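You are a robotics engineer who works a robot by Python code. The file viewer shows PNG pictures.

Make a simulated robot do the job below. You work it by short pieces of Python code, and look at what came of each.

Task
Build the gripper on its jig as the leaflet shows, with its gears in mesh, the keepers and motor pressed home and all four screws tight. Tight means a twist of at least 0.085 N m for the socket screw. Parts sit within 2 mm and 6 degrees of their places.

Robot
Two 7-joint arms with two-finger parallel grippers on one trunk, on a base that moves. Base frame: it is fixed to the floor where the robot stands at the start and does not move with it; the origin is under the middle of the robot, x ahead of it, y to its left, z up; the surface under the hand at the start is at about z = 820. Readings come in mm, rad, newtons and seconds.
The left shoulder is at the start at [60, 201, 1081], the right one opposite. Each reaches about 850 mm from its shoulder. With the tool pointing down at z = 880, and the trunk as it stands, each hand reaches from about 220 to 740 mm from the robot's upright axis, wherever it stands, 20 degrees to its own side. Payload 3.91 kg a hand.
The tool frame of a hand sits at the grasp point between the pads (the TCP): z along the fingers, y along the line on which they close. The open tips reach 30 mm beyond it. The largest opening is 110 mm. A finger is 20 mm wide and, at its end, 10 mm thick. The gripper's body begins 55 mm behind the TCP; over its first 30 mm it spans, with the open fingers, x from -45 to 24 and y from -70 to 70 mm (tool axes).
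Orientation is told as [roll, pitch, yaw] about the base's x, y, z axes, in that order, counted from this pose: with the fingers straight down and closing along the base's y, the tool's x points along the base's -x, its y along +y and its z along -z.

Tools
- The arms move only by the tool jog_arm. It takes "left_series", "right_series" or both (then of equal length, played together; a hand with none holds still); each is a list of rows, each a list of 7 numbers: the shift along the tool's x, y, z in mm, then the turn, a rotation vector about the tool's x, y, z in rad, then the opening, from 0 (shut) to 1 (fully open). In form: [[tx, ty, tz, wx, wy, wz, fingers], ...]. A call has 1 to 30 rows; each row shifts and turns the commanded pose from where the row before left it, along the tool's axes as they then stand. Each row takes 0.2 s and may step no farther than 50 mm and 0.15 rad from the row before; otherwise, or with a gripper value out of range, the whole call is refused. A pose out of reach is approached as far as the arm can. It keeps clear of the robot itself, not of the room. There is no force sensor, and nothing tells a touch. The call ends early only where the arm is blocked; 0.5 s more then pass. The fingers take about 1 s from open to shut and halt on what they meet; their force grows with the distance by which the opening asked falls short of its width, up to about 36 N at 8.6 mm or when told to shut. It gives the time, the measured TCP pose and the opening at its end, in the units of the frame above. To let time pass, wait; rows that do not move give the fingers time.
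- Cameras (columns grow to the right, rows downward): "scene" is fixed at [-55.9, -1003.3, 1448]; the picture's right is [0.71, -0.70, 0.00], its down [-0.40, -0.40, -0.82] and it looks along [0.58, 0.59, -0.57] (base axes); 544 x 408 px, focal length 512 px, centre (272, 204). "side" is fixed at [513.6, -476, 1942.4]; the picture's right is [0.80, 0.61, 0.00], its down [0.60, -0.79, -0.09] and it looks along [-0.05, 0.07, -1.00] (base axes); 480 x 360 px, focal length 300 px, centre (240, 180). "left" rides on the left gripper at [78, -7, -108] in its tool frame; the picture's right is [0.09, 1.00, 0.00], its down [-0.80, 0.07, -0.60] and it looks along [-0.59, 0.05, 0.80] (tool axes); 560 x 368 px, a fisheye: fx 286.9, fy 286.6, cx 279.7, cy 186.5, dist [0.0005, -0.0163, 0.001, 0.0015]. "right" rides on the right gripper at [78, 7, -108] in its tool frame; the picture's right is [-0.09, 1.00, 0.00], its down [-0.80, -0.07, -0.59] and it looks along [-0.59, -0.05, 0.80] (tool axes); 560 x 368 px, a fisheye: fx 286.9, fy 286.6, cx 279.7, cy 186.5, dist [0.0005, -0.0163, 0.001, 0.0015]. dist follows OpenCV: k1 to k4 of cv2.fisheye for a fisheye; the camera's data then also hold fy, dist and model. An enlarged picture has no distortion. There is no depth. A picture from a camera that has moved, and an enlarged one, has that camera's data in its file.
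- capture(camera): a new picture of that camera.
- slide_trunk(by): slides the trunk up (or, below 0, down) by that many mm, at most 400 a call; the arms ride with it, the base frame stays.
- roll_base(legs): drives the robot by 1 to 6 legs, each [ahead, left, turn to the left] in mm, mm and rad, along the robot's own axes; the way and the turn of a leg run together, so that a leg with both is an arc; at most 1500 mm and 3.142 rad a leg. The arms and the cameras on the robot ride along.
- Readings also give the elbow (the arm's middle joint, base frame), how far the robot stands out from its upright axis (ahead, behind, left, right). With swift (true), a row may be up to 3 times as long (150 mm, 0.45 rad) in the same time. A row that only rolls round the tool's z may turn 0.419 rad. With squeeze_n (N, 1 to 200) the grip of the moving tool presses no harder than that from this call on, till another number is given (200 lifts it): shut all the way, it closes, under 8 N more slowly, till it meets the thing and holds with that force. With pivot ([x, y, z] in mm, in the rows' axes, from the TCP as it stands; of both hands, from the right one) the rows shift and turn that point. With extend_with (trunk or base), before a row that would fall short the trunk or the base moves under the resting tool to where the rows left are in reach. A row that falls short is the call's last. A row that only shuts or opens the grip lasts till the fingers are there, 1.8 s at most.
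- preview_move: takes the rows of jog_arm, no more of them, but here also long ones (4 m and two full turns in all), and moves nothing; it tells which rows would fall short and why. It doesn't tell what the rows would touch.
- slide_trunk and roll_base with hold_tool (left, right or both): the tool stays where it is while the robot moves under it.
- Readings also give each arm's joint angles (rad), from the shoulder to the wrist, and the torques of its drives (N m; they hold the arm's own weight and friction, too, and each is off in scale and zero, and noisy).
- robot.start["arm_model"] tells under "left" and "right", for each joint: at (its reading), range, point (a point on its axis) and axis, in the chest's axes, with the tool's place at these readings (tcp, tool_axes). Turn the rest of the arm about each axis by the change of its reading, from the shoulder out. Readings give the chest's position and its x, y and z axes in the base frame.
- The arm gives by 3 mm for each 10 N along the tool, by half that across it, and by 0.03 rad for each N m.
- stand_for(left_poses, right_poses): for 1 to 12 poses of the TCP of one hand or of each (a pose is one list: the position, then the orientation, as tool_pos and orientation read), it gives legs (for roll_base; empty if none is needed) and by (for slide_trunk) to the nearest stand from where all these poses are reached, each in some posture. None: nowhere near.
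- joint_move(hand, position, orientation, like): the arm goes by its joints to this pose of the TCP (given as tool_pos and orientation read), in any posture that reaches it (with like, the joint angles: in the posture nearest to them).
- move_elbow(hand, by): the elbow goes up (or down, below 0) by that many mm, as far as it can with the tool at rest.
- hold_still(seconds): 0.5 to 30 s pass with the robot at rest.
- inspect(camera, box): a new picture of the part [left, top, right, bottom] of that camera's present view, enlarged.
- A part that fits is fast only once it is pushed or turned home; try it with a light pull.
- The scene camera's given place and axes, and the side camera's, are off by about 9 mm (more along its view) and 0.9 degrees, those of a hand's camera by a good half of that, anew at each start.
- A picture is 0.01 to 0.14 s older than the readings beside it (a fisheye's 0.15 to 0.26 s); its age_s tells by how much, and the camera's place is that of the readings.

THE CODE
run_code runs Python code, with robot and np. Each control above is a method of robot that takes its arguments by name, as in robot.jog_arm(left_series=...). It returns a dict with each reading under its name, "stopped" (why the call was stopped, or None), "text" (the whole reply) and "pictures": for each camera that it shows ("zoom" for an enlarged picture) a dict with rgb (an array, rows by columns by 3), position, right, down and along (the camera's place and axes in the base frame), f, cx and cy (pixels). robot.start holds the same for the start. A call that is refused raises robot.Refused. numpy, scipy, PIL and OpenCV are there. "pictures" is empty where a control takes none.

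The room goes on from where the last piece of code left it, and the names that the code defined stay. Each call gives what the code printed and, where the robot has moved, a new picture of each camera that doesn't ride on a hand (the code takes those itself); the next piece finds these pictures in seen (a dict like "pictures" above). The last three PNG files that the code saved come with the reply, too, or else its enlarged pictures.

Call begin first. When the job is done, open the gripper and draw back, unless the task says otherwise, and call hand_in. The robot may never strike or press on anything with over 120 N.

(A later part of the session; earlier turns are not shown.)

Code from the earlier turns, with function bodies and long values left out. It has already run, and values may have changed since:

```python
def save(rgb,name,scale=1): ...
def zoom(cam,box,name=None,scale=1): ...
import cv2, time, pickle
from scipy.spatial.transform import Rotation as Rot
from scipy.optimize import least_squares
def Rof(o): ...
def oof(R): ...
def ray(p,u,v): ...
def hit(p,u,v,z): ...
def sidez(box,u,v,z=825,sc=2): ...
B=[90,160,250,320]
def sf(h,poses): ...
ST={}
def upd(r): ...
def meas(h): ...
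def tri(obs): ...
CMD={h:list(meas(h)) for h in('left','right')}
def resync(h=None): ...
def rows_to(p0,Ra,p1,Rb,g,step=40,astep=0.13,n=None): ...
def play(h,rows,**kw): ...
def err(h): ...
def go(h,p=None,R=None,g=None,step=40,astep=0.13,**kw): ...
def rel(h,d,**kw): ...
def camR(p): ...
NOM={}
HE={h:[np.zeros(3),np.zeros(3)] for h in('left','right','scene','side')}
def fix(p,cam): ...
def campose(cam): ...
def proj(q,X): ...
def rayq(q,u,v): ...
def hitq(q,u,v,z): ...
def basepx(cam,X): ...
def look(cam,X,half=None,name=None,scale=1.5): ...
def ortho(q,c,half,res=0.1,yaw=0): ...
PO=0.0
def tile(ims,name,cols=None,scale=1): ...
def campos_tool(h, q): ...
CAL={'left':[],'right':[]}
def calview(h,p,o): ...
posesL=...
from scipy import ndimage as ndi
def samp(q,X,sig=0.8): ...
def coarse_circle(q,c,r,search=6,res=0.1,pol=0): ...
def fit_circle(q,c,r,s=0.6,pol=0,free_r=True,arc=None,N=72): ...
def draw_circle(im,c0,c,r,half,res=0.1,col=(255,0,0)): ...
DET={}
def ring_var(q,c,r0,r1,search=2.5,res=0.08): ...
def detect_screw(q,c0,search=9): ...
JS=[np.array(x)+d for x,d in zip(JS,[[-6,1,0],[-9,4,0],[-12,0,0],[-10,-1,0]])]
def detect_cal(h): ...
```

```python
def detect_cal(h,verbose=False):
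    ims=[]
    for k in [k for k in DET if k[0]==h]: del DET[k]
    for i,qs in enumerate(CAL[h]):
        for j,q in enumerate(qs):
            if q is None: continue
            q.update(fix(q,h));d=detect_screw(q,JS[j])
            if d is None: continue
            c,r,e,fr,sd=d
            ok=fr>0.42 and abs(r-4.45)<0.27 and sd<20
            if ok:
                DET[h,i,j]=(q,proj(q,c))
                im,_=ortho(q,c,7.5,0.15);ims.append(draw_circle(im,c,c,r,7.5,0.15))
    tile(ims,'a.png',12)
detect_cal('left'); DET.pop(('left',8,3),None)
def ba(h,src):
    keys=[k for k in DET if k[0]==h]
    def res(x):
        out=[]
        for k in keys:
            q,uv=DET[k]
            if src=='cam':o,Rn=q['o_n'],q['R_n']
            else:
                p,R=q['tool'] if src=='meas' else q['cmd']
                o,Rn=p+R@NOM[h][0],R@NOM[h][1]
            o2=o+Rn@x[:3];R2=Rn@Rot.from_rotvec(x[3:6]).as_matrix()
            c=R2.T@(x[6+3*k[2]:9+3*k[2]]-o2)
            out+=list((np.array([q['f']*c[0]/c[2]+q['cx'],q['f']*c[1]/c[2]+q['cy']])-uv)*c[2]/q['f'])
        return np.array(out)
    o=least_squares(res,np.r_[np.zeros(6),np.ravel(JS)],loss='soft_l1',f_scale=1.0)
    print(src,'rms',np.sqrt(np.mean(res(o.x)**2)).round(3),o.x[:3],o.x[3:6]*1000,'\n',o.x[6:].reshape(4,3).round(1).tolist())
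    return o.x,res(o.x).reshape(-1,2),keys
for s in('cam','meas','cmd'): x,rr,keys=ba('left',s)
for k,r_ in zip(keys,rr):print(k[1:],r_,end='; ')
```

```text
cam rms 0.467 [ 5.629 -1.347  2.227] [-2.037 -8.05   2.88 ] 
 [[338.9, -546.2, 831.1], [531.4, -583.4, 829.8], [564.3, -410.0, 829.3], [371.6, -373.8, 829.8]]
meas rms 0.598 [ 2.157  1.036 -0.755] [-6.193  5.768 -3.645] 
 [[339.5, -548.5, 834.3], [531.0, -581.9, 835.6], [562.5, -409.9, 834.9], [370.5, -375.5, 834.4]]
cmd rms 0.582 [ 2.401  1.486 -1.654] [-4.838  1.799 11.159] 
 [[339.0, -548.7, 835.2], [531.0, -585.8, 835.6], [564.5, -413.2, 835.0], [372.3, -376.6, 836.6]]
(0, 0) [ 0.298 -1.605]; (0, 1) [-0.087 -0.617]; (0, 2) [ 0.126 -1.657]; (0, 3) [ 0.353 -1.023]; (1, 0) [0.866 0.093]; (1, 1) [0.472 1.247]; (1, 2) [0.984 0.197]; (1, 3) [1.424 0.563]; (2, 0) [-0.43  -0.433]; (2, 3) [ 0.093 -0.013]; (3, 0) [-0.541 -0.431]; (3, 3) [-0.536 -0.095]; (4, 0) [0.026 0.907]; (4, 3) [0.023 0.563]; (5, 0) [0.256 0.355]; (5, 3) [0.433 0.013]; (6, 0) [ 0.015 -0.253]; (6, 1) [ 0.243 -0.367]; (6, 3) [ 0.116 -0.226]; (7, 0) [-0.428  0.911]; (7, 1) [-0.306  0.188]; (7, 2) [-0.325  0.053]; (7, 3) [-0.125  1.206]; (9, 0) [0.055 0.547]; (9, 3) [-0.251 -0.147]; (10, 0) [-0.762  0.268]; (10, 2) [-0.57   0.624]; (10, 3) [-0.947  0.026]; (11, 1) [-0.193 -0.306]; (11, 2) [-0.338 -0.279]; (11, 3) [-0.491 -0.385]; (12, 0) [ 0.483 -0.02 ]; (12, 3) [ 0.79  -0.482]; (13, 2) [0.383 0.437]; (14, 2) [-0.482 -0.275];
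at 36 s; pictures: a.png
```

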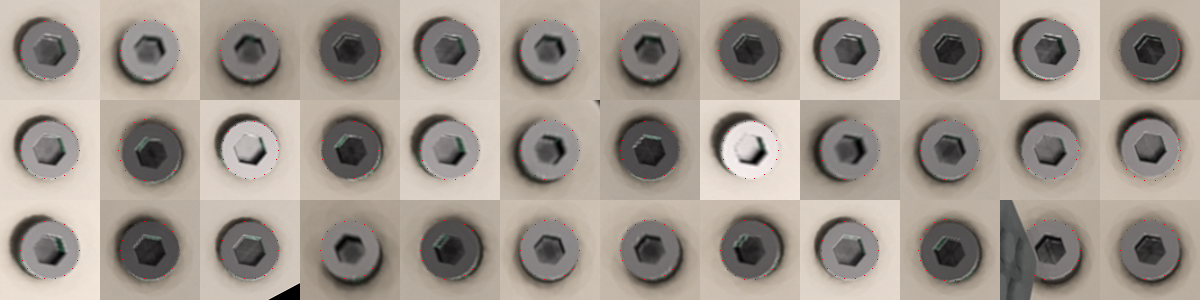

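```python
def raybox(o,P,lo,hi):
    d=P-o
    with np.errstate(divide='ignore',invalid='ignore'):
        t1=(np.array(lo)-o)/d;t2=(np.array(hi)-o)/d
    tn=np.minimum(t1,t2).max(-1);tf=np.maximum(t1,t2).min(-1)
    return (tn<tf)&(tn<0.995)&(tf>0)
def occl_hand(o,P,tool,w,m=1.5):
    p,R=tool;ol=R.T@(o-p);Pl=(P-p)@R
    hid=raybox(ol,Pl,[-47,-75,-90],[25.5,75,-53])
    for s in(1,-1):
        for (x,t,z0,z1) in[(10,10,-5,30),(13,20,-56,0)]:
            ys=sorted([s*(w/2-m),s*(w/2+t+m)]);hid|=raybox(ol,Pl,[-x-m,ys[0],z0],[x+m,ys[1],z1+m])
    return hid
def toolof(q):
    h=q['cam'];Rn=q['R']@Rot.from_rotvec(HE[h][1]).as_matrix().T;R=Rn@NOM[h][1].T
    return q['o']-Rn@HE[h][0]-R@NOM[h][0],R
def edge_obs(q,P,T,Nout,s_px,pol=0,sig=0.8,minG=1.5,col=None):
    """P points, T tangents, Nout outward directions; pol +1 = brighter outside"""
    key='_f%.1f'%sig
    if key not in q: q[key]=cv2.GaussianBlur(np.asarray(q['rgb'],np.float32),(0,0),sig)
    im=q[key];H,W=im.shape[:2]
    dep=(P-q['o'])@q['R'][:,2]
    uv=proj(q,P);t=proj(q,P+0.05*T)-uv;t/=np.linalg.norm(t,axis=1)[:,None]+1e-12
    n=np.stack([-t[:,1],t[:,0]],1);sg=np.sign(((proj(q,P+0.05*Nout)-uv)*n).sum(1));sg[sg==0]=1;n*=sg[:,None]
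    ok=(dep>10)&(uv[:,0]>s_px+3)&(uv[:,0]<W-s_px-4)&(uv[:,1]>s_px+3)&(uv[:,1]<H-s_px-4)
    if q['cam'] in('left','right') and 'w' in q: ok&=~occl_hand(q['o'],P,toolof(q),q['w'])
    idx=np.where(ok)[0]
    if len(idx)==0: return idx,np.zeros((0,2)),np.zeros((0,2)),np.zeros(0)
    ts=np.arange(-s_px-1,s_px+1.01,0.25);pr=0
    for a in(-1.5,0,1.5):
        S_=uv[idx,None,:]+n[idx,None,:]*ts[None,:,None]+a*t[idx,None,:]
        pr=pr+np.stack([ndi.map_coordinates(im[...,k],[S_[...,1]-PO,S_[...,0]-PO],order=1,mode='nearest') for k in range(3)],-1)/3
    G=ndi.gaussian_filter1d(pr,2,axis=1,order=1,mode='nearest')*4
    pol=np.broadcast_to(pol,(len(P),))[idx][:,None]
    g=G.sum(2)/1.732 if col is None else G@(np.array(col,float)/np.linalg.norm(col))
    m=np.where(pol==0,np.linalg.norm(G,axis=2),pol*g)
    k=np.argmax(m,1);mx=m.max(1);good=(k>1)&(k<len(ts)-2)&(mx>minG)
    kk=np.clip(k,1,len(ts)-2);r_=np.arange(len(k));a,b,c=m[r_,kk-1],m[r_,kk],m[r_,kk+1]
    off=ts[kk]+0.25*np.clip(0.5*(a-c)/(a-2*b+c-1e-9),-1,1)
    f=uv[idx]+n[idx]*off[:,None]
    return idx[good],f[good],n[idx][good],mx[good]
def Rz(a): return Rot.from_rotvec([0,0,a]).as_matrix()
JIG=dict(c=np.array([451.5,-479.3,832.]),yaw=-0.186,L=212.,W=192.,rho=0.6,ins=8.,hs=2.)
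def J(x,y,z=0.,jig=None):
    jig=jig or JIG;return jig['c']+Rz(jig['yaw'])@np.array([x,y,z],float)
def toJ(X): return (np.asarray(X,float)-JIG['c'])@Rz(JIG['yaw'])
_s=np.linspace(-0.96,0.96,70)
def jig_edges(o,jig=None):
    jig=jig or JIG;L,W,rho=jig['L']/2,jig['W']/2,jig['rho'];P=[];T=[];N=[];o1=np.ones_like(_s)
    for nx,ny in[(1,0),(-1,0),(0,1),(0,-1)]:
        P.append(np.stack([o1*nx*(L-rho),_s*W,-rho*o1],1) if nx else np.stack([_s*L,o1*ny*(W-rho),-rho*o1],1))
        T.append(np.outer(o1,[abs(ny),abs(nx),0]));N.append(np.outer(o1,[nx,ny,0]))
    R=Rz(jig['yaw']);P=np.vstack(P)@R.T+jig['c'];T=np.vstack(T)@R.T;N=np.vstack(N)@R.T
    d=P-o;m=np.cross(T,d);m/=np.linalg.norm(m,axis=1)[:,None];m*=np.sign((m*(N+[0,0,1e-3])).sum(1))[:,None]
    far=(d*N).sum(1)>0
    # near-side edges: the outline is the foot of the side wall; not used
    return P+rho*m,T,N,far
def jigviews(h,half=50):
    L,W=JIG['L']/2,JIG['W']/2;qs=[]
    for x,y in[(L-20,W-20),(L-20,0),(L-20,-W+20),(0,W),(0,-W),(-L+20,W-20),(-L+20,0),(-L+20,-W+20)]:
        q=look(h,J(x,y),half)
        if q is not None:qs.append(q)
    return qs
_look0=look
def look(cam,X,half=None,name=None,scale=1.5):
    q=_look0(cam,X,half,name,scale)
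    if q is not None and cam in('left','right'): q['w']=ST[cam+'_width']
    return q
CV={'left':[],'right':[]}
def calview2(h,p,o):
    go(h,p,o); upd(robot.hold_still(seconds=0.5)); CV[h].append(jigviews(h))
t0=time.time()
posesL=[([420,-470,900],[0,0,-0.19]),([400,-470,930],[0,0,-0.19]),([400,-470,980],[0,0,-0.19]),([400,-470,1040],[0,0,-0.19]),([440,-480,1000],[0,0.3,-0.19]),([450,-480,960],[0,0.5,-0.19]),
 ([440,-440,960],[0,0,-0.9]),([460,-440,1000],[0,0,-1.6]),([460,-440,940],[0,0.3,-1.6]),([460,-440,910],[0,0,-1.7]),([420,-450,980],[-0.4,0.2,-0.7]),([430,-500,960],[0,0,0.4]),([450,-520,960],[0,0,1.2]),([450,-500,940],[0,0.3,1.2]),([430,-470,960],[0.4,0.2,0.2]),([450,-480,900],[0,0,-0.19]),([450,-480,900],[0,0.3,-0.19]),([430,-480,950],[0.35,0.1,-0.19])]
for p,o in posesL: calview2('left',p,o)
go('left',[400,-400,1000],[0,0,-0.19])
print(time.time()-t0,[len(v) for v in CV['left']])
def overlay(q,Ps,col=(255,0,0),im=None,scale=1):
    if im is None:
        im=np.ascontiguousarray(q['rgb']).astype(np.uint8).copy()
        if scale!=1: im=cv2.resize(im,None,fx=scale,fy=scale,interpolation=cv2.INTER_CUBIC)
    Ps=np.asarray(Ps);Ps=Ps[(Ps-q['o'])@q['R'][:,2]>5]
    for u,v in (proj(q,Ps)-PO+0.5)*scale-0.5:
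        if 0<=u<im.shape[1]-1 and 0<=v<im.shape[0]-1: im[int(round(v)),int(round(u))]=col
    return im
HE['left']=[np.array([3.5,0,0.]),np.array([-0.004,0,0.])]
qs=CV['left'][1];[q.update(fix(q,'left')) for q in qs]
tile([overlay(q,jig_edges(q['o'])[0]) for q in qs],'a.png',3,0.8)
```

```text
188.95309495925903 [8, 8, 8, 8, 8, 8, 8, 8, 8, 8, 8, 7, 8, 8, 8, 6, 8, 8]
at 72 s; pictures: scene, side, a.png
```

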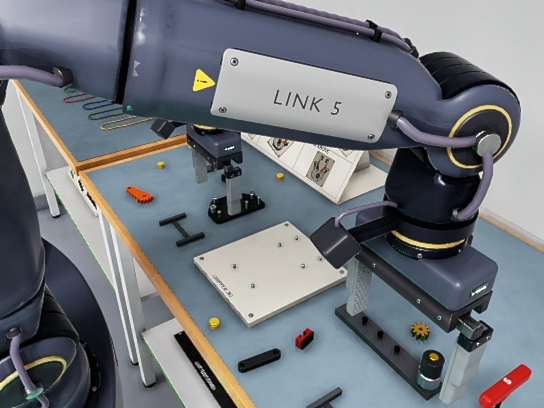

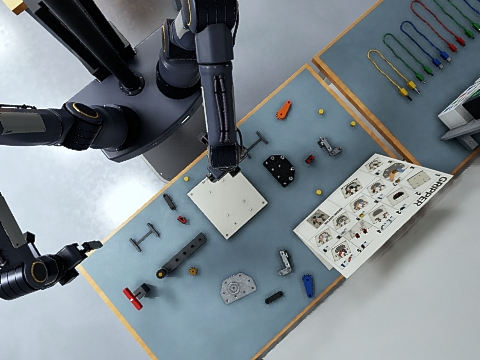

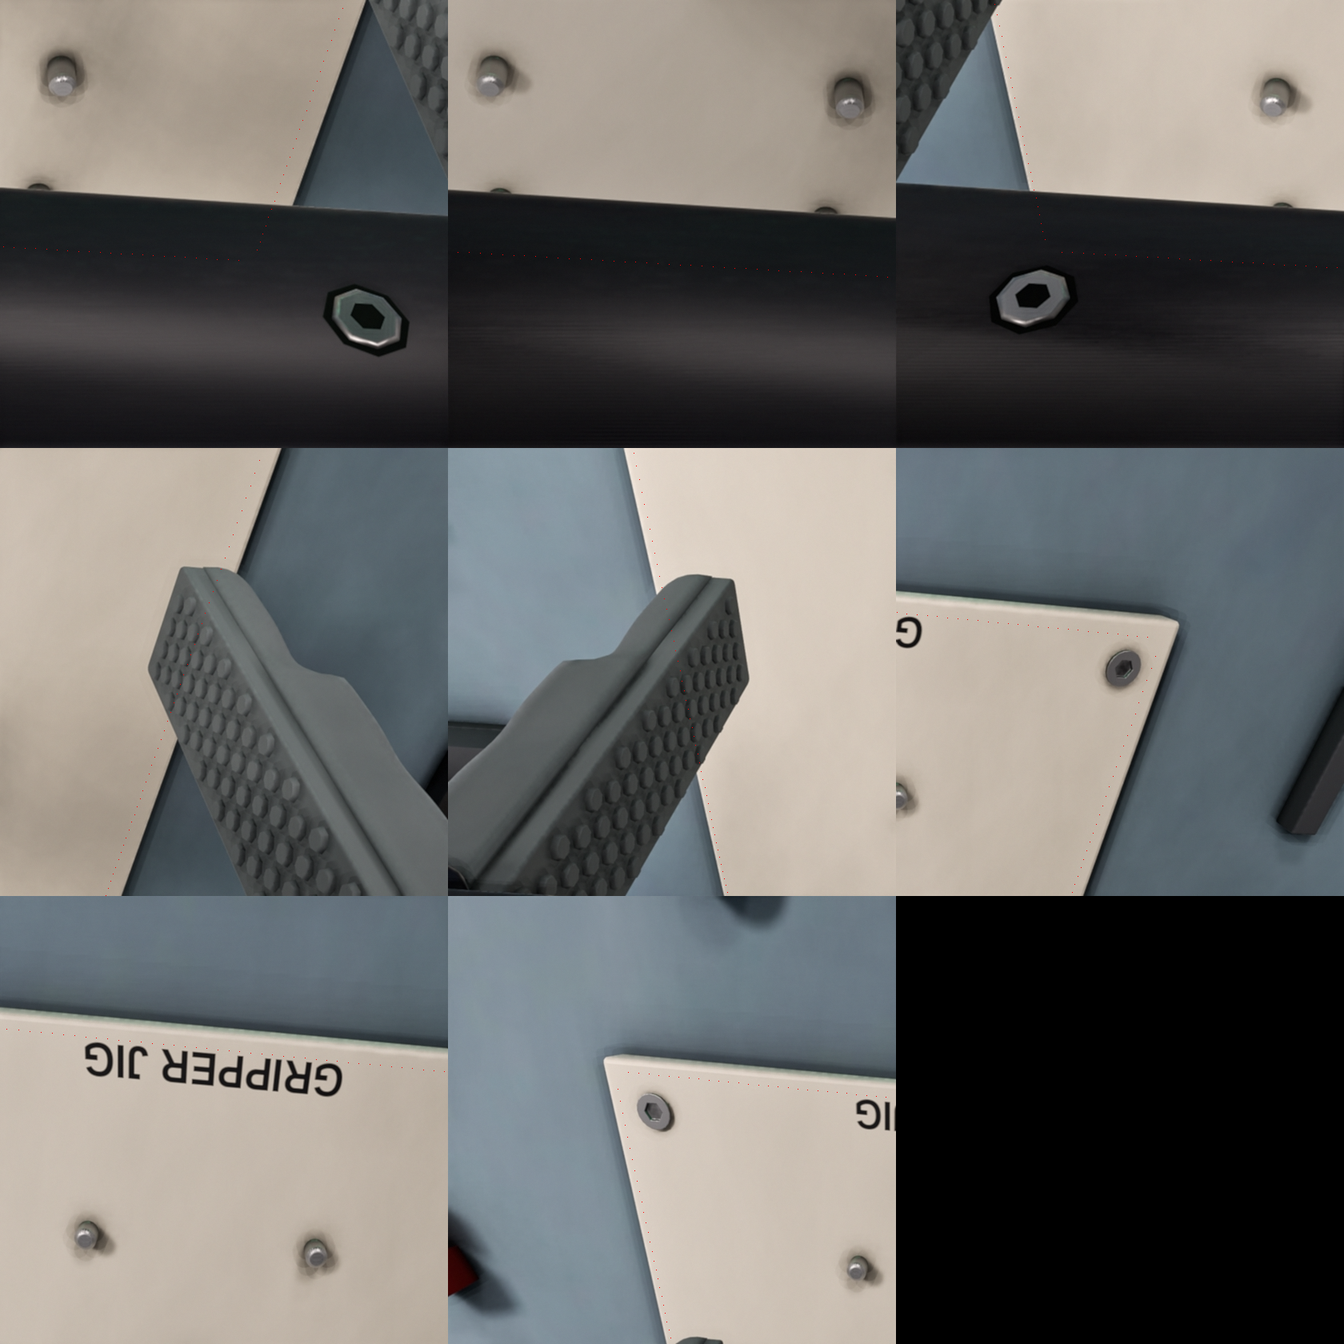

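```python
JIG.update(L=220.,W=200.,ins=12.)
def screws(jig=None):
    jig=jig or JIG;a=jig['L']/2-jig['ins'];b=jig['W']/2-jig['ins']
    return np.array([J(x,y,jig['hs'],jig) for x,y in[(-a,-b),(a,-b),(a,b),(-a,b)]])
def setpose(qs,o,R):
    for q in qs:q['o']=o.copy();q['R']=R.copy()
def jig_obs(qs,s_mm,with_screws=True):
    obs=[];pts=[]
    for q in qs:
        P,T,N,far=jig_edges(q['o']);dep=np.median((P-q['o'])@q['R'][:,2])
        idx,f,n,g=edge_obs(q,P,T,N,max(3,s_mm*q['f']/max(dep,120)),pol=-1,minG=5)
        k=far[idx];obs.append((q,idx[k],f[k],n[k]))
    if with_screws:
        for j,X in enumerate(screws()):
            best=None
            for q in qs:
                if (X-q['o'])@q['R'][:,2]<10: continue
                uv=proj(q,X);H,W=q['rgb'].shape[:2];mg=7*q['f']/((X-q['o'])@q['R'][:,2])
                if not(mg<uv[0]<W-mg and mg<uv[1]<H-mg):continue
                if 'w' in q and occl_hand(q['o'],X+np.array([[5,0,0],[-5,0,0],[0,5,0],[0,-5,0]]),toolof(q),q['w']).any():continue
                if best is None or q['f']>best['f']:best=q
            if best is None:continue
            d=detect_screw(best,X,search=max(1.5,s_mm))
            if d and d[3]>0.55 and abs(d[1]-4.45)<0.2 and d[4]<20: pts.append((best,j,proj(best,d[0])))
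    return obs,pts
def jig_res(ob,o,R,jig=None):
    obs,pts=ob;P=jig_edges(o,jig)[0];c=(P-o)@R;out=[]
    for q,idx,f,n in obs:
        cc=c[idx];uv=q['f']*cc[:,:2]/cc[:,2:]+[q['cx'],q['cy']];out.append(((uv-f)*n).sum(1)*cc[:,2]/q['f']/0.2)
    sc=(screws(jig)-o)@R
    for q,j,uv in pts:
        out.append((q['f']*sc[j,:2]/sc[j,2]+[q['cx'],q['cy']]-uv)*sc[j,2]/q['f']/0.1)
    return np.concatenate(out) if out else np.zeros(0)
def rob(r): return np.sign(r)*np.sqrt(np.log1p(r*r))
def bundle(h,s_mm,free_jig=True,verbose=True):
    V=CV[h];obs=[jig_obs(qs,s_mm) for qs in V];n=len(V)
    o0=[qs[0]['o'].copy() for qs in V];R0_=[qs[0]['R'].copy() for qs in V]
    def mkjig(x): return dict(c=x[6:9],yaw=x[9],L=x[10],W=x[11],rho=x[12],ins=x[13],hs=x[14]) if free_jig else JIG
    def pri(i,x,o,R):
        q=V[i][0];Rn=R@Rot.from_rotvec(x[3:6]).as_matrix().T;on=o-Rn@x[:3];Rt=Rn@NOM[h][1].T;pt=on-Rt@NOM[h][0]
        return np.array([np.r_[on-q['o_n'],Rot.from_matrix(Rn@q['R_n'].T).as_rotvec()],np.r_[pt-q['tool'][0],Rot.from_matrix(Rt@q['tool'][1].T).as_rotvec()],np.r_[pt-q['cmd'][0],Rot.from_matrix(Rt@q['cmd'][1].T).as_rotvec()]])
    def cam(i,x): d=x[21+6*i:27+6*i];return o0[i]+d[:3],Rot.from_rotvec(d[3:]).as_matrix()@R0_[i]
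    sg=np.array([[.7]*3+[.002]*3,[.8]*3+[.002]*3,[1]*3+[.003]*3])
    def res(x,split=False):
        jig=mkjig(x);out=[]
        for i in range(n):
            o,R=cam(i,x);pr=pri(i,x,o,R);pr[2]-=x[15:21]
            out.append(np.r_[rob(jig_res(obs[i],o,R,jig)),(pr/sg).ravel()])
        out.append(np.r_[(x[12]-0.6)/0.3,(x[6:15]-x0[6:15])/30])
        return out if split else np.concatenate(out)
    x0=np.r_[HE[h][0],HE[h][1],JIG['c'],JIG['yaw'],JIG['L'],JIG['W'],JIG['rho'],JIG['ins'],JIG['hs'],np.zeros(6+6*n)]
    sp=res(x0,True);Sp=np.zeros((sum(map(len,sp)),len(x0)),bool);Sp[:,:21]=True;k=0
    for i in range(n):Sp[k:k+len(sp[i]),21+6*i:27+6*i]=True;k+=len(sp[i])
    from scipy.optimize._numdiff import approx_derivative,group_columns
    from scipy.sparse import csr_matrix
    Ssp=csr_matrix(Sp);grp=group_columns(Ssp)
    o=least_squares(res,x0,jac=lambda x:approx_derivative(res,x,method='2-point',abs_step=1e-6,sparsity=(Ssp,grp)).toarray(),x_scale='jac',max_nfev=25)
    x=o.x;HE[h]=[x[:3].copy(),x[3:6].copy()]
    if free_jig:JIG.update(mkjig(x.copy()))
    prs=[]
    for i in range(n):
        oo,R=cam(i,x);setpose(V[i],oo,R);prs.append(pri(i,x,oo,R))
    prs=np.array(prs);prs[...,3:]*=1000
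    if verbose:
        sd=np.sqrt(np.diag(np.linalg.pinv(o.jac.T@o.jac)))
        print('HE',x[:3],x[3:6]*1000,'sd',sd[:3],sd[3:6]*1000);print(JIG,sd[6:15])
        print('median edge res',[round(float(np.median(np.abs(jig_res(obs[i],*cam(i,x))))*0.2),2) for i in range(n)],[len(ob[1]) for ob in obs])
        print('mean\n',prs.mean(0),'\nstd\n',prs.std(0))
    return prs
for qs in CV['left']:[q.update(fix(q,'left')) for q in qs]
t0=time.time()
bundle('left',4,verbose=False);bundle('left',1.5,verbose=False);prs=bundle('left',0.6);print(time.time()-t0)
save(np.zeros((8,8,3)),'a.png')
```

```text
HE [ 4.175  0.309 -1.222] [-4.443 -0.643  0.266] sd [0.311 0.331 0.686] [0.403 1.193 1.713]
{'c': array([ 451.301, -478.368,  830.857]), 'yaw': np.float64(-0.18234735706225164), 'L': np.float64(220.40161435694588), 'W': np.float64(200.342419980457), 'rho': np.float64(0.6770429834014411), 'ins': np.float64(12.012965638655354), 'hs': np.float64(1.9078650485006448)} [0.188 0.183 0.64  0.002 0.609 0.552 0.268 0.048 0.17 ]
median edge res [0.01, 0.01, 0.03, 0.03, 0.01, 0.02, 0.01, 0.03, 0.01, 0.03, 0.01, 0.02, 0.01, 0.03, 0.01, 0.01, 0.01, 0.02] [1, 1, 3, 3, 2, 1, 1, 3, 2, 1, 0, 1, 1, 2, 2, 1, 1, 2]
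mean
 [[-0.516 -0.349  0.149 -0.284  1.094 -1.431]
 [ 0.674  0.456 -0.195  0.095 -0.619  1.227]
 [ 0.085  1.784 -0.834 -2.019 -1.215  1.1  ]] 
std
 [[0.472 0.402 0.552 0.906 1.146 0.882]
 [0.358 0.613 0.703 1.046 0.79  1.032]
 [0.461 0.68  0.706 2.268 2.152 1.63 ]]
47.13244652748108
at 72 s; pictures: a.png
```

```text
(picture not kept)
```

```python
JIG.update(L=220.,W=200.,ins=12.,hs=2.,rho=0.65,c=np.array([451.3,-478.4,831.2]))
prs=bundle('left',0.6,free_jig=False)
go('left',[440,-130,1020],[0,0,-0.19])
go('right',[400,-620,1060],[0,0,-0.19])
posesR=[([420,-490,900],[0,0,-0.19]),([400,-490,980],[0,0,-0.19]),([400,-490,1040],[0,0,-0.19]),([440,-480,1000],[0,0.3,-0.19]),([450,-480,960],[0,0.5,-0.19]),
 ([440,-460,960],[0,0,-0.9]),([460,-440,1000],[0,0,-1.5]),([460,-440,940],[0,0.3,-1.5]),([420,-470,980],[-0.4,0.2,-0.7]),([430,-500,960],[0,0,0.4]),([450,-520,980],[0,0,1.3]),([450,-500,940],[0,0.3,1.3]),([430,-490,960],[0.4,0.2,0.2]),([450,-480,900],[0,0,-0.19]),([430,-500,950],[0.35,0.1,-0.19])]
for p,o in posesR: calview2('right',p,o)
go('right',[400,-620,1020],[0,0,-0.19])
qs=CV['right'][1]
tile([overlay(q,jig_edges(q['o'])[0]) for q in qs[:3]],'a.png',3,0.7)
```

```text
HE [ 4.147  0.452 -1.076] [-4.358 -0.639  0.261] sd [0.158 0.135 0.123] [0.389 0.456 0.383]
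{'c': array([ 451.3, -478.4,  831.2]), 'yaw': np.float64(-0.18234735706225164), 'L': 220.0, 'W': 200.0, 'rho': 0.65, 'ins': 12.0, 'hs': 2.0} [30.  30.  30.  30.  30.  30.   0.3 30.  30. ]
median edge res [0.02, 0.02, 0.03, 0.03, 0.01, 0.02, 0.01, 0.03, 0.01, 0.02, 0.01, 0.02, 0.01, 0.03, 0.01, 0.01, 0.01, 0.02] [1, 2, 3, 3, 2, 2, 1, 3, 2, 1, 0, 1, 1, 2, 2, 1, 1, 2]
mean
 [[-0.521 -0.368  0.16  -0.299  1.123 -1.43 ]
 [ 0.667  0.435 -0.184  0.08  -0.589  1.228]
 [ 0.078  1.763 -0.823 -2.034 -1.185  1.101]] 
std
 [[0.486 0.405 0.575 0.899 1.147 0.876]
 [0.357 0.609 0.674 1.058 0.778 1.042]
 [0.462 0.673 0.724 2.248 2.167 1.623]]
at 107 s; pictures: scene, side, a.png
```

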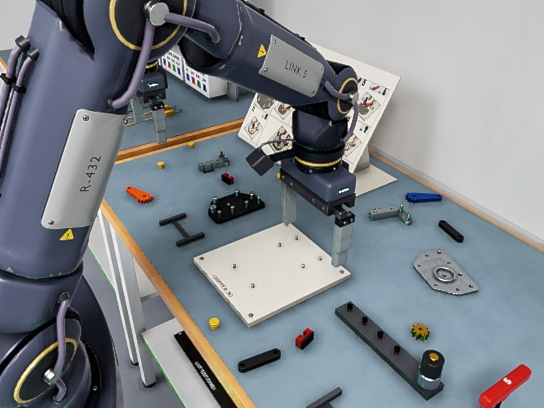

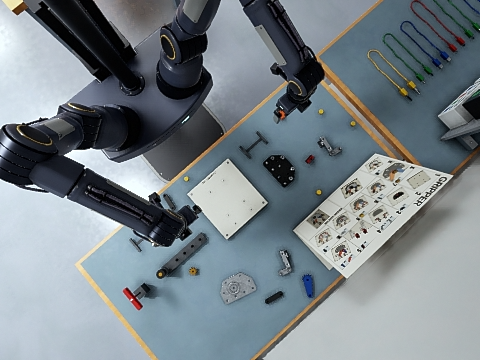

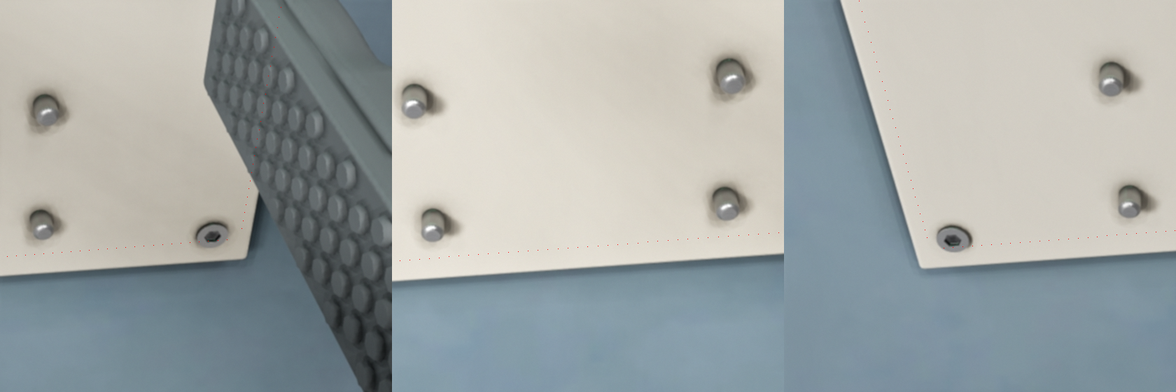

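```python
for s in(12,6,2):
    bundle('right',s,free_jig=False,verbose=False); print(HE['right'])
prs=bundle('right',0.7,free_jig=False)
qs=CV['right'][1]
tile([overlay(q,jig_edges(q['o'])[0]) for q in qs[:3]],'a.png',3,0.7)
```

```text
[array([ 2.257, -6.23 ,  8.276]), array([-0.003, -0.003, -0.002])]
[array([ 2.244, -6.326,  8.212]), array([-0.004, -0.003, -0.002])]
[array([ 2.244, -6.323,  8.212]), array([-0.004, -0.003, -0.002])]
HE [ 2.245 -6.336  8.211] [-3.89  -2.835 -2.417] sd [0.154 0.144 0.134] [0.396 0.439 0.382]
{'c': array([ 451.3, -478.4,  831.2]), 'yaw': np.float64(-0.18234735706225164), 'L': 220.0, 'W': 200.0, 'rho': 0.65, 'ins': 12.0, 'hs': 2.0} [30.    30.    30.    30.    30.    30.001  0.3   30.    30.   ]
median edge res [0.01, 0.02, 0.02, 0.02, 0.01, 0.02, 0.02, 0.02, 0.02, 0.02, 0.01, 0.01, 0.02, 0.01, 0.02] [1, 3, 3, 2, 1, 2, 3, 2, 1, 1, 1, 1, 2, 1, 3]
mean
 [[ 0.012  0.559 -0.249  0.928  0.37  -0.474]
 [ 0.183 -0.171  0.255 -0.439 -0.595  0.434]
 [ 0.389  1.362  1.822 -1.015  0.398 -1.818]] 
std
 [[0.601 0.464 0.39  1.143 1.034 0.595]
 [0.474 0.481 0.523 1.253 0.952 1.145]
 [0.798 0.579 0.787 2.331 2.514 1.684]]
at 107 s; pictures: a.png
```

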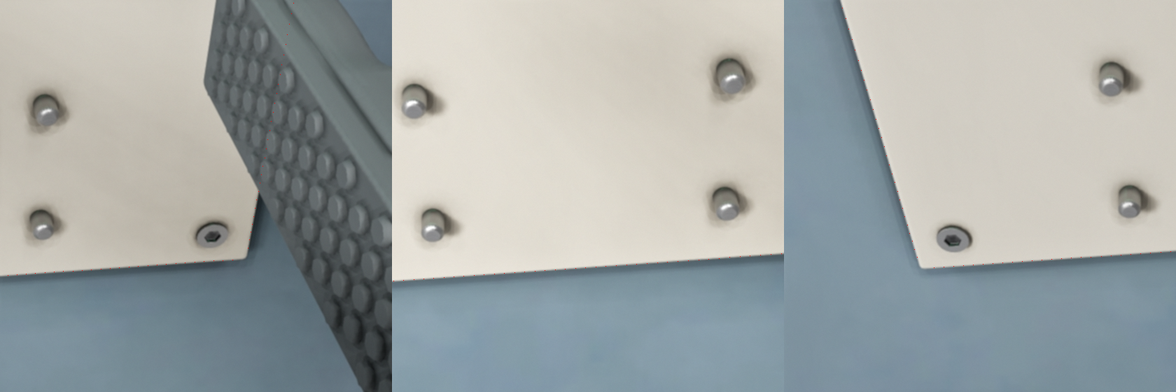

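```python
def p_circle(c,r,n=48,a0=0,a1=2*np.pi,pol=0):
    a=a0+(np.arange(n)+0.5)*(a1-a0)/n;N=np.stack([np.cos(a),np.sin(a),0*a],1)
    return np.asarray(c,float)+r*N,np.stack([-np.sin(a),np.cos(a),0*a],1),N,np.full(n,pol)
def p_arc(c,r,o,side,half=1.3,n=24,pol=0):
    d=np.asarray(c,float)-o;a=np.arctan2(d[1],d[0])+(0 if side=='far' else np.pi);return p_circle(c,r,n,a-half,a+half,pol)
def p_line(a,b,nout=None,n=16,pol=0):
    a=np.asarray(a,float);b=np.asarray(b,float);t=(b-a)/np.linalg.norm(b-a)
    if nout is None:nout=np.cross(t,[0,0,1.])
    return a+np.outer((np.arange(n)+0.5)/n,b-a),np.tile(t,(n,1)),np.tile(nout,(n,1)).astype(float),np.full(n,pol)
def p_cyl(a,b,r,o,n=10,pol=0):
    a=np.asarray(a,float);b=np.asarray(b,float);m=np.cross(b-a,(a+b)/2-o);m/=np.linalg.norm(m)
    return cat([p_line(a+s*r*m,b+s*r*m,s*m,n,pol) for s in(1,-1)])
def cat(L): return tuple(np.concatenate([l[k] for l in L]) for k in range(4))
def fit_model(qs,model,x0,sd,sched=(1.5,0.7,0.35),minG=1.5,sc=0.1,verbose=True,col=None):
    x0=np.array(x0,float);x=x0.copy();sd=np.array(sd,float)
    for s in sched:
        obs=[]
        for q in qs:
            P,T,N,pol=model(x,q['o'])[:4];dep=np.median((P-q['o'])@q['R'][:,2])
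            if dep<10: continue
            idx,f,n,g=edge_obs(q,P,T,N,max(1.75,s*q['f']/dep),pol=pol,minG=minG,col=col)
            if len(idx):obs.append((q,idx,f,n))
        def res(x,raw=False):
            out=[]
            for q,idx,f,n in obs:
                cc=(model(x,q['o'])[0][idx]-q['o'])@q['R'];uv=q['f']*cc[:,:2]/cc[:,2:]+[q['cx'],q['cy']];out.append(((uv-f)*n).sum(1)*cc[:,2]/q['f'])
            if raw:return out
            return np.r_[rob(np.concatenate(out)/max(sc,s/4)),(x-x0)/sd]
        o=least_squares(res,x,x_scale=np.minimum(sd,1),max_nfev=30,diff_step=None);x=o.x
    e=res(x,True);sdx=np.sqrt(np.diag(np.linalg.pinv(o.jac.T@o.jac)))
    fit_model.sd=sdx;fit_model.e=e
    if verbose:print('fit',x,'sd',sdx,'| n,inl:',[(len(a),round(float(np.mean(np.abs(a)<0.12)),2)) for a in e][:8])
    return x
def crop(q,X,half,Ps=None,size=320,cols=((255,0,0),(0,255,0),(0,255,255))):
    """enlarged cut-out of picture q around the 3D point X, with points drawn in"""
    uv=proj(q,X);hp=half*q['f']/((np.asarray(X)-q['o'])@q['R'][:,2]);k=size/(2*hp)
    q2=dict(o=q['o'],R=q['R'],f=q['f']*k,cx=(q['cx']-uv[0])*k+size/2,cy=(q['cy']-uv[1])*k+size/2)
    M=np.array([[k,0,-uv[0]*k+size/2],[0,k,-uv[1]*k+size/2]]);q2['rgb']=cv2.warpAffine(np.ascontiguousarray(q['rgb']).astype(np.uint8),M,(size,size),flags=cv2.INTER_CUBIC)
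    im=q2['rgb']
    if Ps is not None:
        for P,c in zip(Ps if isinstance(Ps,list) else [Ps],cols): im=overlay(q2,P,c,im=im)
    return im
def seeing(qs,X,m=6):
    out=[]
    for q in qs:
        d=(np.asarray(X)-q['o'])@q['R'][:,2]
        if d<10:continue
        uv=proj(q,X);H,W=q['rgb'].shape[:2];mg=m*q['f']/d
        if mg<uv[0]<W-mg and mg<uv[1]<H-mg and not('w' in q and occl_hand(q['o'],np.asarray(X)[None],toolof(q),q['w'],4).any()):out.append(q)
    return out
ALLV=[q for h in CV for qs in CV[h] for q in qs]
g=[sidez(B,u,v,837) for u,v in[(721,92),(661,145),(813,185),(845,222),(742,248),(775,286)]]
off=np.mean([sidez(B,577,155,833),sidez(B,737,338,833),sidez(B,900,191,833),sidez(B,741,13,833)],0)-J(0,0,2)
g=[toJ(x-off) for x in g];print(np.round(g,1))
def m_pin(x,o):
    c=J(x[0],x[1],0);Z=np.array([0,0,1.])
    return cat([p_cyl(c+0.8*Z,c+(x[2]-1.5)*Z,x[3],o,8,pol=1),p_circle(c+x[2]*Z,x[4],24),p_arc(c+(x[2]-x[5])*Z,x[3],o,'far',1.3,12,pol=1)])
ims=[];JP=[]
for p in g:
    qs=[q for q in seeing(ALLV,J(*p),8) if q['cam']=='left'][::2]
    x=fit_model(qs,m_pin,[p[0],p[1],7,3,2,1.2],[3,3,2,.3,.3,.5],sched=(2,1,.5,.3));JP.append(x)
    ims+=[crop(q,J(x[0],x[1],4),7,m_pin(x,q['o'])[0],200) for q in qs[:6]]
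tile(ims,'a.png',6)
```

```text
[[-59.2  34.    6. ]
 [-59.8 -31.5   6. ]
 [ 48.   38.7   6. ]
 [ 87.7  37.7   6. ]
 [ 47.  -38.5   6. ]
 [ 87.8 -39.1   6. ]]
fit [-58.407  32.512   7.231   3.435   2.233   1.963] sd [0.01  0.014 0.045 0.014 0.011 0.083] | n,inl: [(47, 0.34), (50, 0.1), (52, 0.38), (49, 0.31), (50, 0.32), (50, 0.32), (43, 0.16), (45, 0.33)]
fit [-58.743 -31.915   8.169   3.466   1.763   2.171] sd [0.009 0.011 0.039 0.012 0.008 0.079] | n,inl: [(52, 0.27), (52, 0.27), (52, 0.46), (52, 0.46), (52, 0.5), (52, 0.37), (52, 0.37), (52, 0.1)]
fit [47.875 37.987  6.782  4.51   2.324  0.081] sd [0.015 0.012 0.033 0.013 0.012 0.053] | n,inl: [(37, 0.41), (51, 0.31), (51, 0.29), (52, 0.15), (52, 0.37), (32, 0.19), (52, 0.52), (50, 0.46)]
fit [87.411 37.791  6.681  4.565  2.661  1.53 ] sd [0.03  0.019 0.047 0.017 0.016 0.067] | n,inl: [(52, 0.38), (52, 0.21), (52, 0.19), (52, 0.1), (52, 0.48), (52, 0.46), (51, 0.43)]
fit [ 47.292 -37.761   6.954   3.806   2.692   1.345] sd [0.019 0.013 0.039 0.014 0.012 0.056] | n,inl: [(39, 0.31), (52, 0.42), (52, 0.4), (52, 0.35), (52, 0.38), (52, 0.4), (38, 0.53), (52, 0.31)]
fit [ 87.342 -37.866   6.964   3.698   2.767   1.108] sd [0.025 0.016 0.039 0.018 0.015 0.062] | n,inl: [(51, 0.35), (52, 0.42), (52, 0.31), (52, 0.29), (52, 0.31), (52, 0.4), (52, 0.38)]
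at 107 s; pictures: a.png
```

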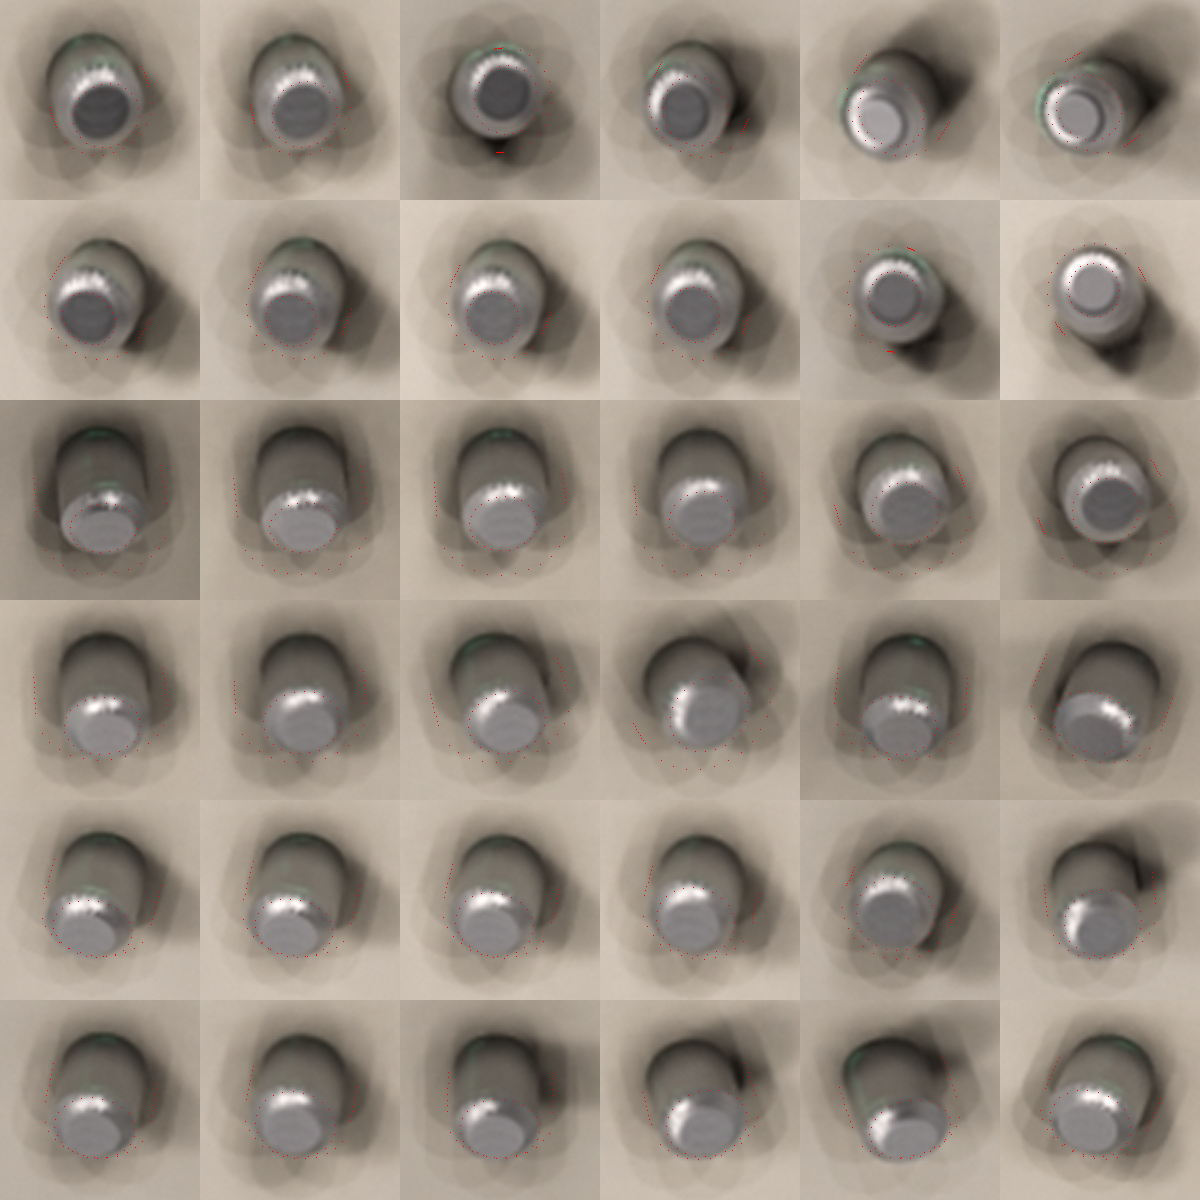

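```python
Z=np.array([0,0,1.])
def m_pin(x,o):
    c=J(x[0],x[1],0)
    return cat([p_arc(c,x[3],o,'near',1.4,24,pol=1),p_circle(c+x[2]*Z,x[4],24)])
ims=[];JP=[]
for p in [(-58.7,32),(-58.7,-32),(47.6,38),(87.6,38),(47.6,-38),(87.6,-38)]:
    qs=[q for q in seeing(ALLV,J(*p),8) if q['cam']=='left'][::2]
    x=fit_model(qs,m_pin,[p[0],p[1],8,3,1.8],[3,3,2,.3,.3],sched=(.7,.4,.3));JP.append(x)
    ims+=[crop(q,J(x[0],x[1],4),6,m_pin(x,q['o'])[0],200) for q in qs[:6:2]]
tile(ims,'a.png',6)
```

```text
fit [-58.87   32.105   8.195   3.005   1.832] sd [0.01  0.01  0.036 0.012 0.009] | n,inl: [(48, 0.69), (48, 0.98), (48, 0.4), (48, 0.54), (48, 0.12), (48, 0.06), (48, 0.1), (48, 0.44)]
fit [-58.762 -31.898   8.226   3.213   1.774] sd [0.01  0.01  0.04  0.011 0.008] | n,inl: [(48, 0.33), (48, 0.35), (48, 0.52), (48, 0.5), (48, 0.42), (48, 0.12), (48, 0.23), (48, 0.1)]
fit [47.118 38.057  7.895  2.855  1.934] sd [0.019 0.011 0.036 0.016 0.009] | n,inl: [(42, 0.6), (48, 0.77), (48, 0.69), (48, 0.73), (46, 0.7), (45, 0.51), (48, 0.4), (48, 0.44)]
fit [87.197 38.074  7.771  2.873  1.968] sd [0.023 0.013 0.04  0.018 0.014] | n,inl: [(48, 0.38), (48, 0.69), (34, 0.68), (48, 0.52), (48, 0.42), (48, 0.75), (46, 0.26), (24, 0.54)]
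fit [ 47.494 -37.965   7.736   3.149   2.119] sd [0.023 0.013 0.042 0.02  0.011] | n,inl: [(39, 0.46), (48, 0.5), (48, 0.6), (48, 0.71), (48, 0.48), (47, 0.36), (41, 0.34), (48, 0.19)]
fit [ 87.1   -38.014   8.143   2.753   2.061] sd [0.02  0.013 0.036 0.016 0.016] | n,inl: [(48, 0.62), (48, 0.6), (32, 0.62), (48, 0.48), (48, 0.62), (48, 0.48), (48, 0.6), (47, 0.53)]
at 107 s; pictures: a.png
```

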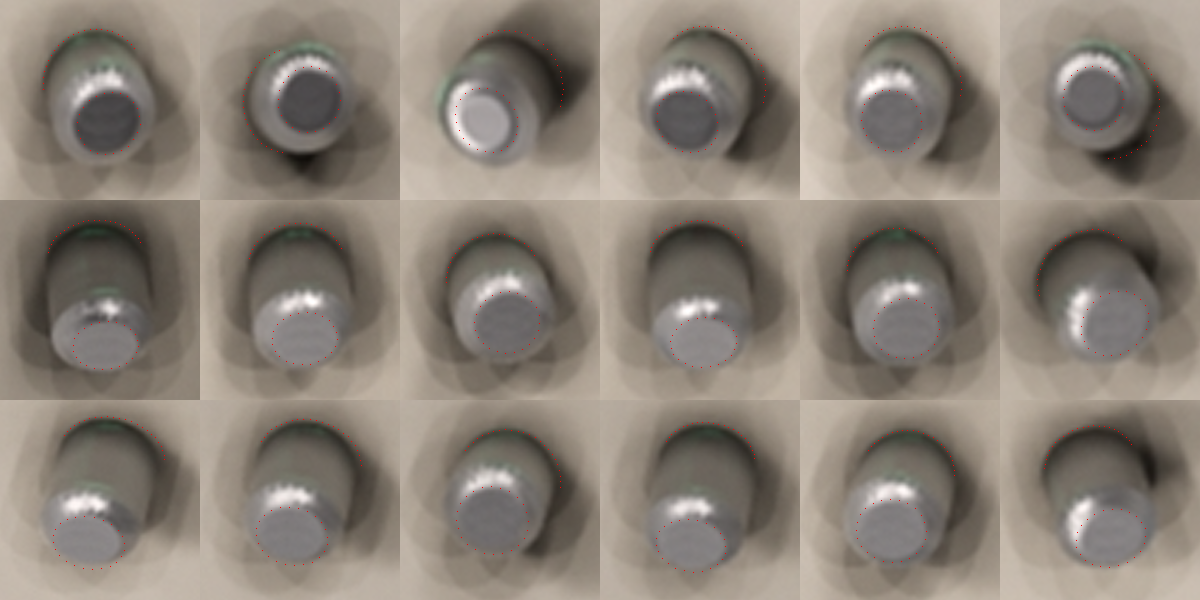

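```python
JPIN={'bL':(-58.9,32),'bR':(-58.9,-32),'L1':(47.2,38),'L2':(87.2,38),'R1':(47.2,-38),'R2':(87.2,-38)}
YAW=float(JIG['yaw'])
def fused(q):
    h=q['cam'];p,R=q['tool'];o2=p+R@NOM[h][0];R2=R@NOM[h][1]
    Rn=Rot.from_matrix(np.array([R2,q['R_n']])).mean().as_matrix();on=(o2+q['o_n'])/2
    return on+Rn@HE[h][0],Rn@Rot.from_rotvec(HE[h][1]).as_matrix()
def localize(qs,sp=0.6,sr=0.0012,sched=(2.5,0.8,0.45),verbose=True,screws_=True):
    cam=qs[0]['cam'];o0,R0_=fused(qs[0]) if cam in('left','right') else (qs[0]['o'].copy(),qs[0]['R'].copy())
    x=np.zeros(6);sg=np.array([sp]*3+[sr]*3)
    cm=lambda x:(o0+x[:3],Rot.from_rotvec(x[3:]).as_matrix()@R0_)
    for s in sched:
        setpose(qs,*cm(x));ob=jig_obs(qs,s,screws_)
        o=least_squares(lambda x:np.r_[rob(jig_res(ob,*cm(x))/max(1,s)),x/sg],x,x_scale=sg);x=o.x
    setpose(qs,*cm(x));e=np.abs(jig_res(ob,*cm(x)))*0.2
    sides=np.bincount(np.concatenate([b[1] for b in ob[0]]).astype(int)//70,minlength=4)
    if verbose:print('loc',cam,'shift',x[:3],'rot',x[3:]*1000,'sides',sides,'screws',len(ob[1]),'med %.3f'%(np.median(e) if len(e) else -1),'inl %.2f'%(np.mean(e<0.12) if len(e) else 0))
    return x
def jigzooms(h,half=60,nmax=5):
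    q0=dict(zip(('o','R'),campose(h)));P,T,N,far=jig_edges(q0['o']);tool=meas(h)
    uv=np.array([basepx(h,X)[0] for X in P])
    vis=far&~occl_hand(q0['o'],P,tool,ST[h+'_width'])&(uv[:,0]>8)&(uv[:,0]<552)&(uv[:,1]>8)&(uv[:,1]<360)
    qs=[];wt=np.where(np.arange(len(P))<140,2.,1.);left=vis.copy()
    while left.sum()>6 and len(qs)<nmax:
        D=(np.abs(uv[:,None]-uv[None]).max(2)<55)
        sc=(D*(left*wt)[None]).sum(1)*vis;i=np.argmax(sc);m=D[i]&left
        X=P[m].mean(0);q=look(h,X,basepx(h,X)[1]*62/287)
        left&=~D[i]
        if q is not None:qs.append(q)
    return qs
def snap(h,targets,jig=True,verbose=True,nmax=5):
    qs=[look(h,t[0],t[1]) if isinstance(t,tuple) else look(h,t) for t in targets];qs=[q for q in qs if q is not None]
    if jig:
        allq=qs+jigzooms(h,nmax=nmax);localize(allq,verbose=verbose)
    else: setpose(qs,*fused(qs[0]))
    return qs
def settle(t=0.5): return upd(robot.hold_still(seconds=t))
go('right',[380,-760,1060],[0,0,YAW]);settle()
for cam in('scene','side'):
    qs=[look(cam,J(x,y),60) for x in(-60,60) for y in(-55,55)]
    localize(qs,12,0.02,sched=(25,10,4,2,1),screws_=False)
    tile([overlay(q,jig_edges(q['o'])[0]) for q in qs],cam+'.png',2,0.9)
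    globals()['q_'+cam]=qs
```

```text
loc scene shift [-0.163  1.687  1.327] rot [ 11.039 -13.641   2.755] sides [103   0 101   0] screws 0 med 0.008 inl 1.00
loc side shift [ -3.48    2.511 -12.832] rot [ 1.421  4.858 11.306] sides [112 146 151 140] screws 0 med 0.028 inl 0.98
at 109 s; pictures: scene, side, scene.png, side.png
```

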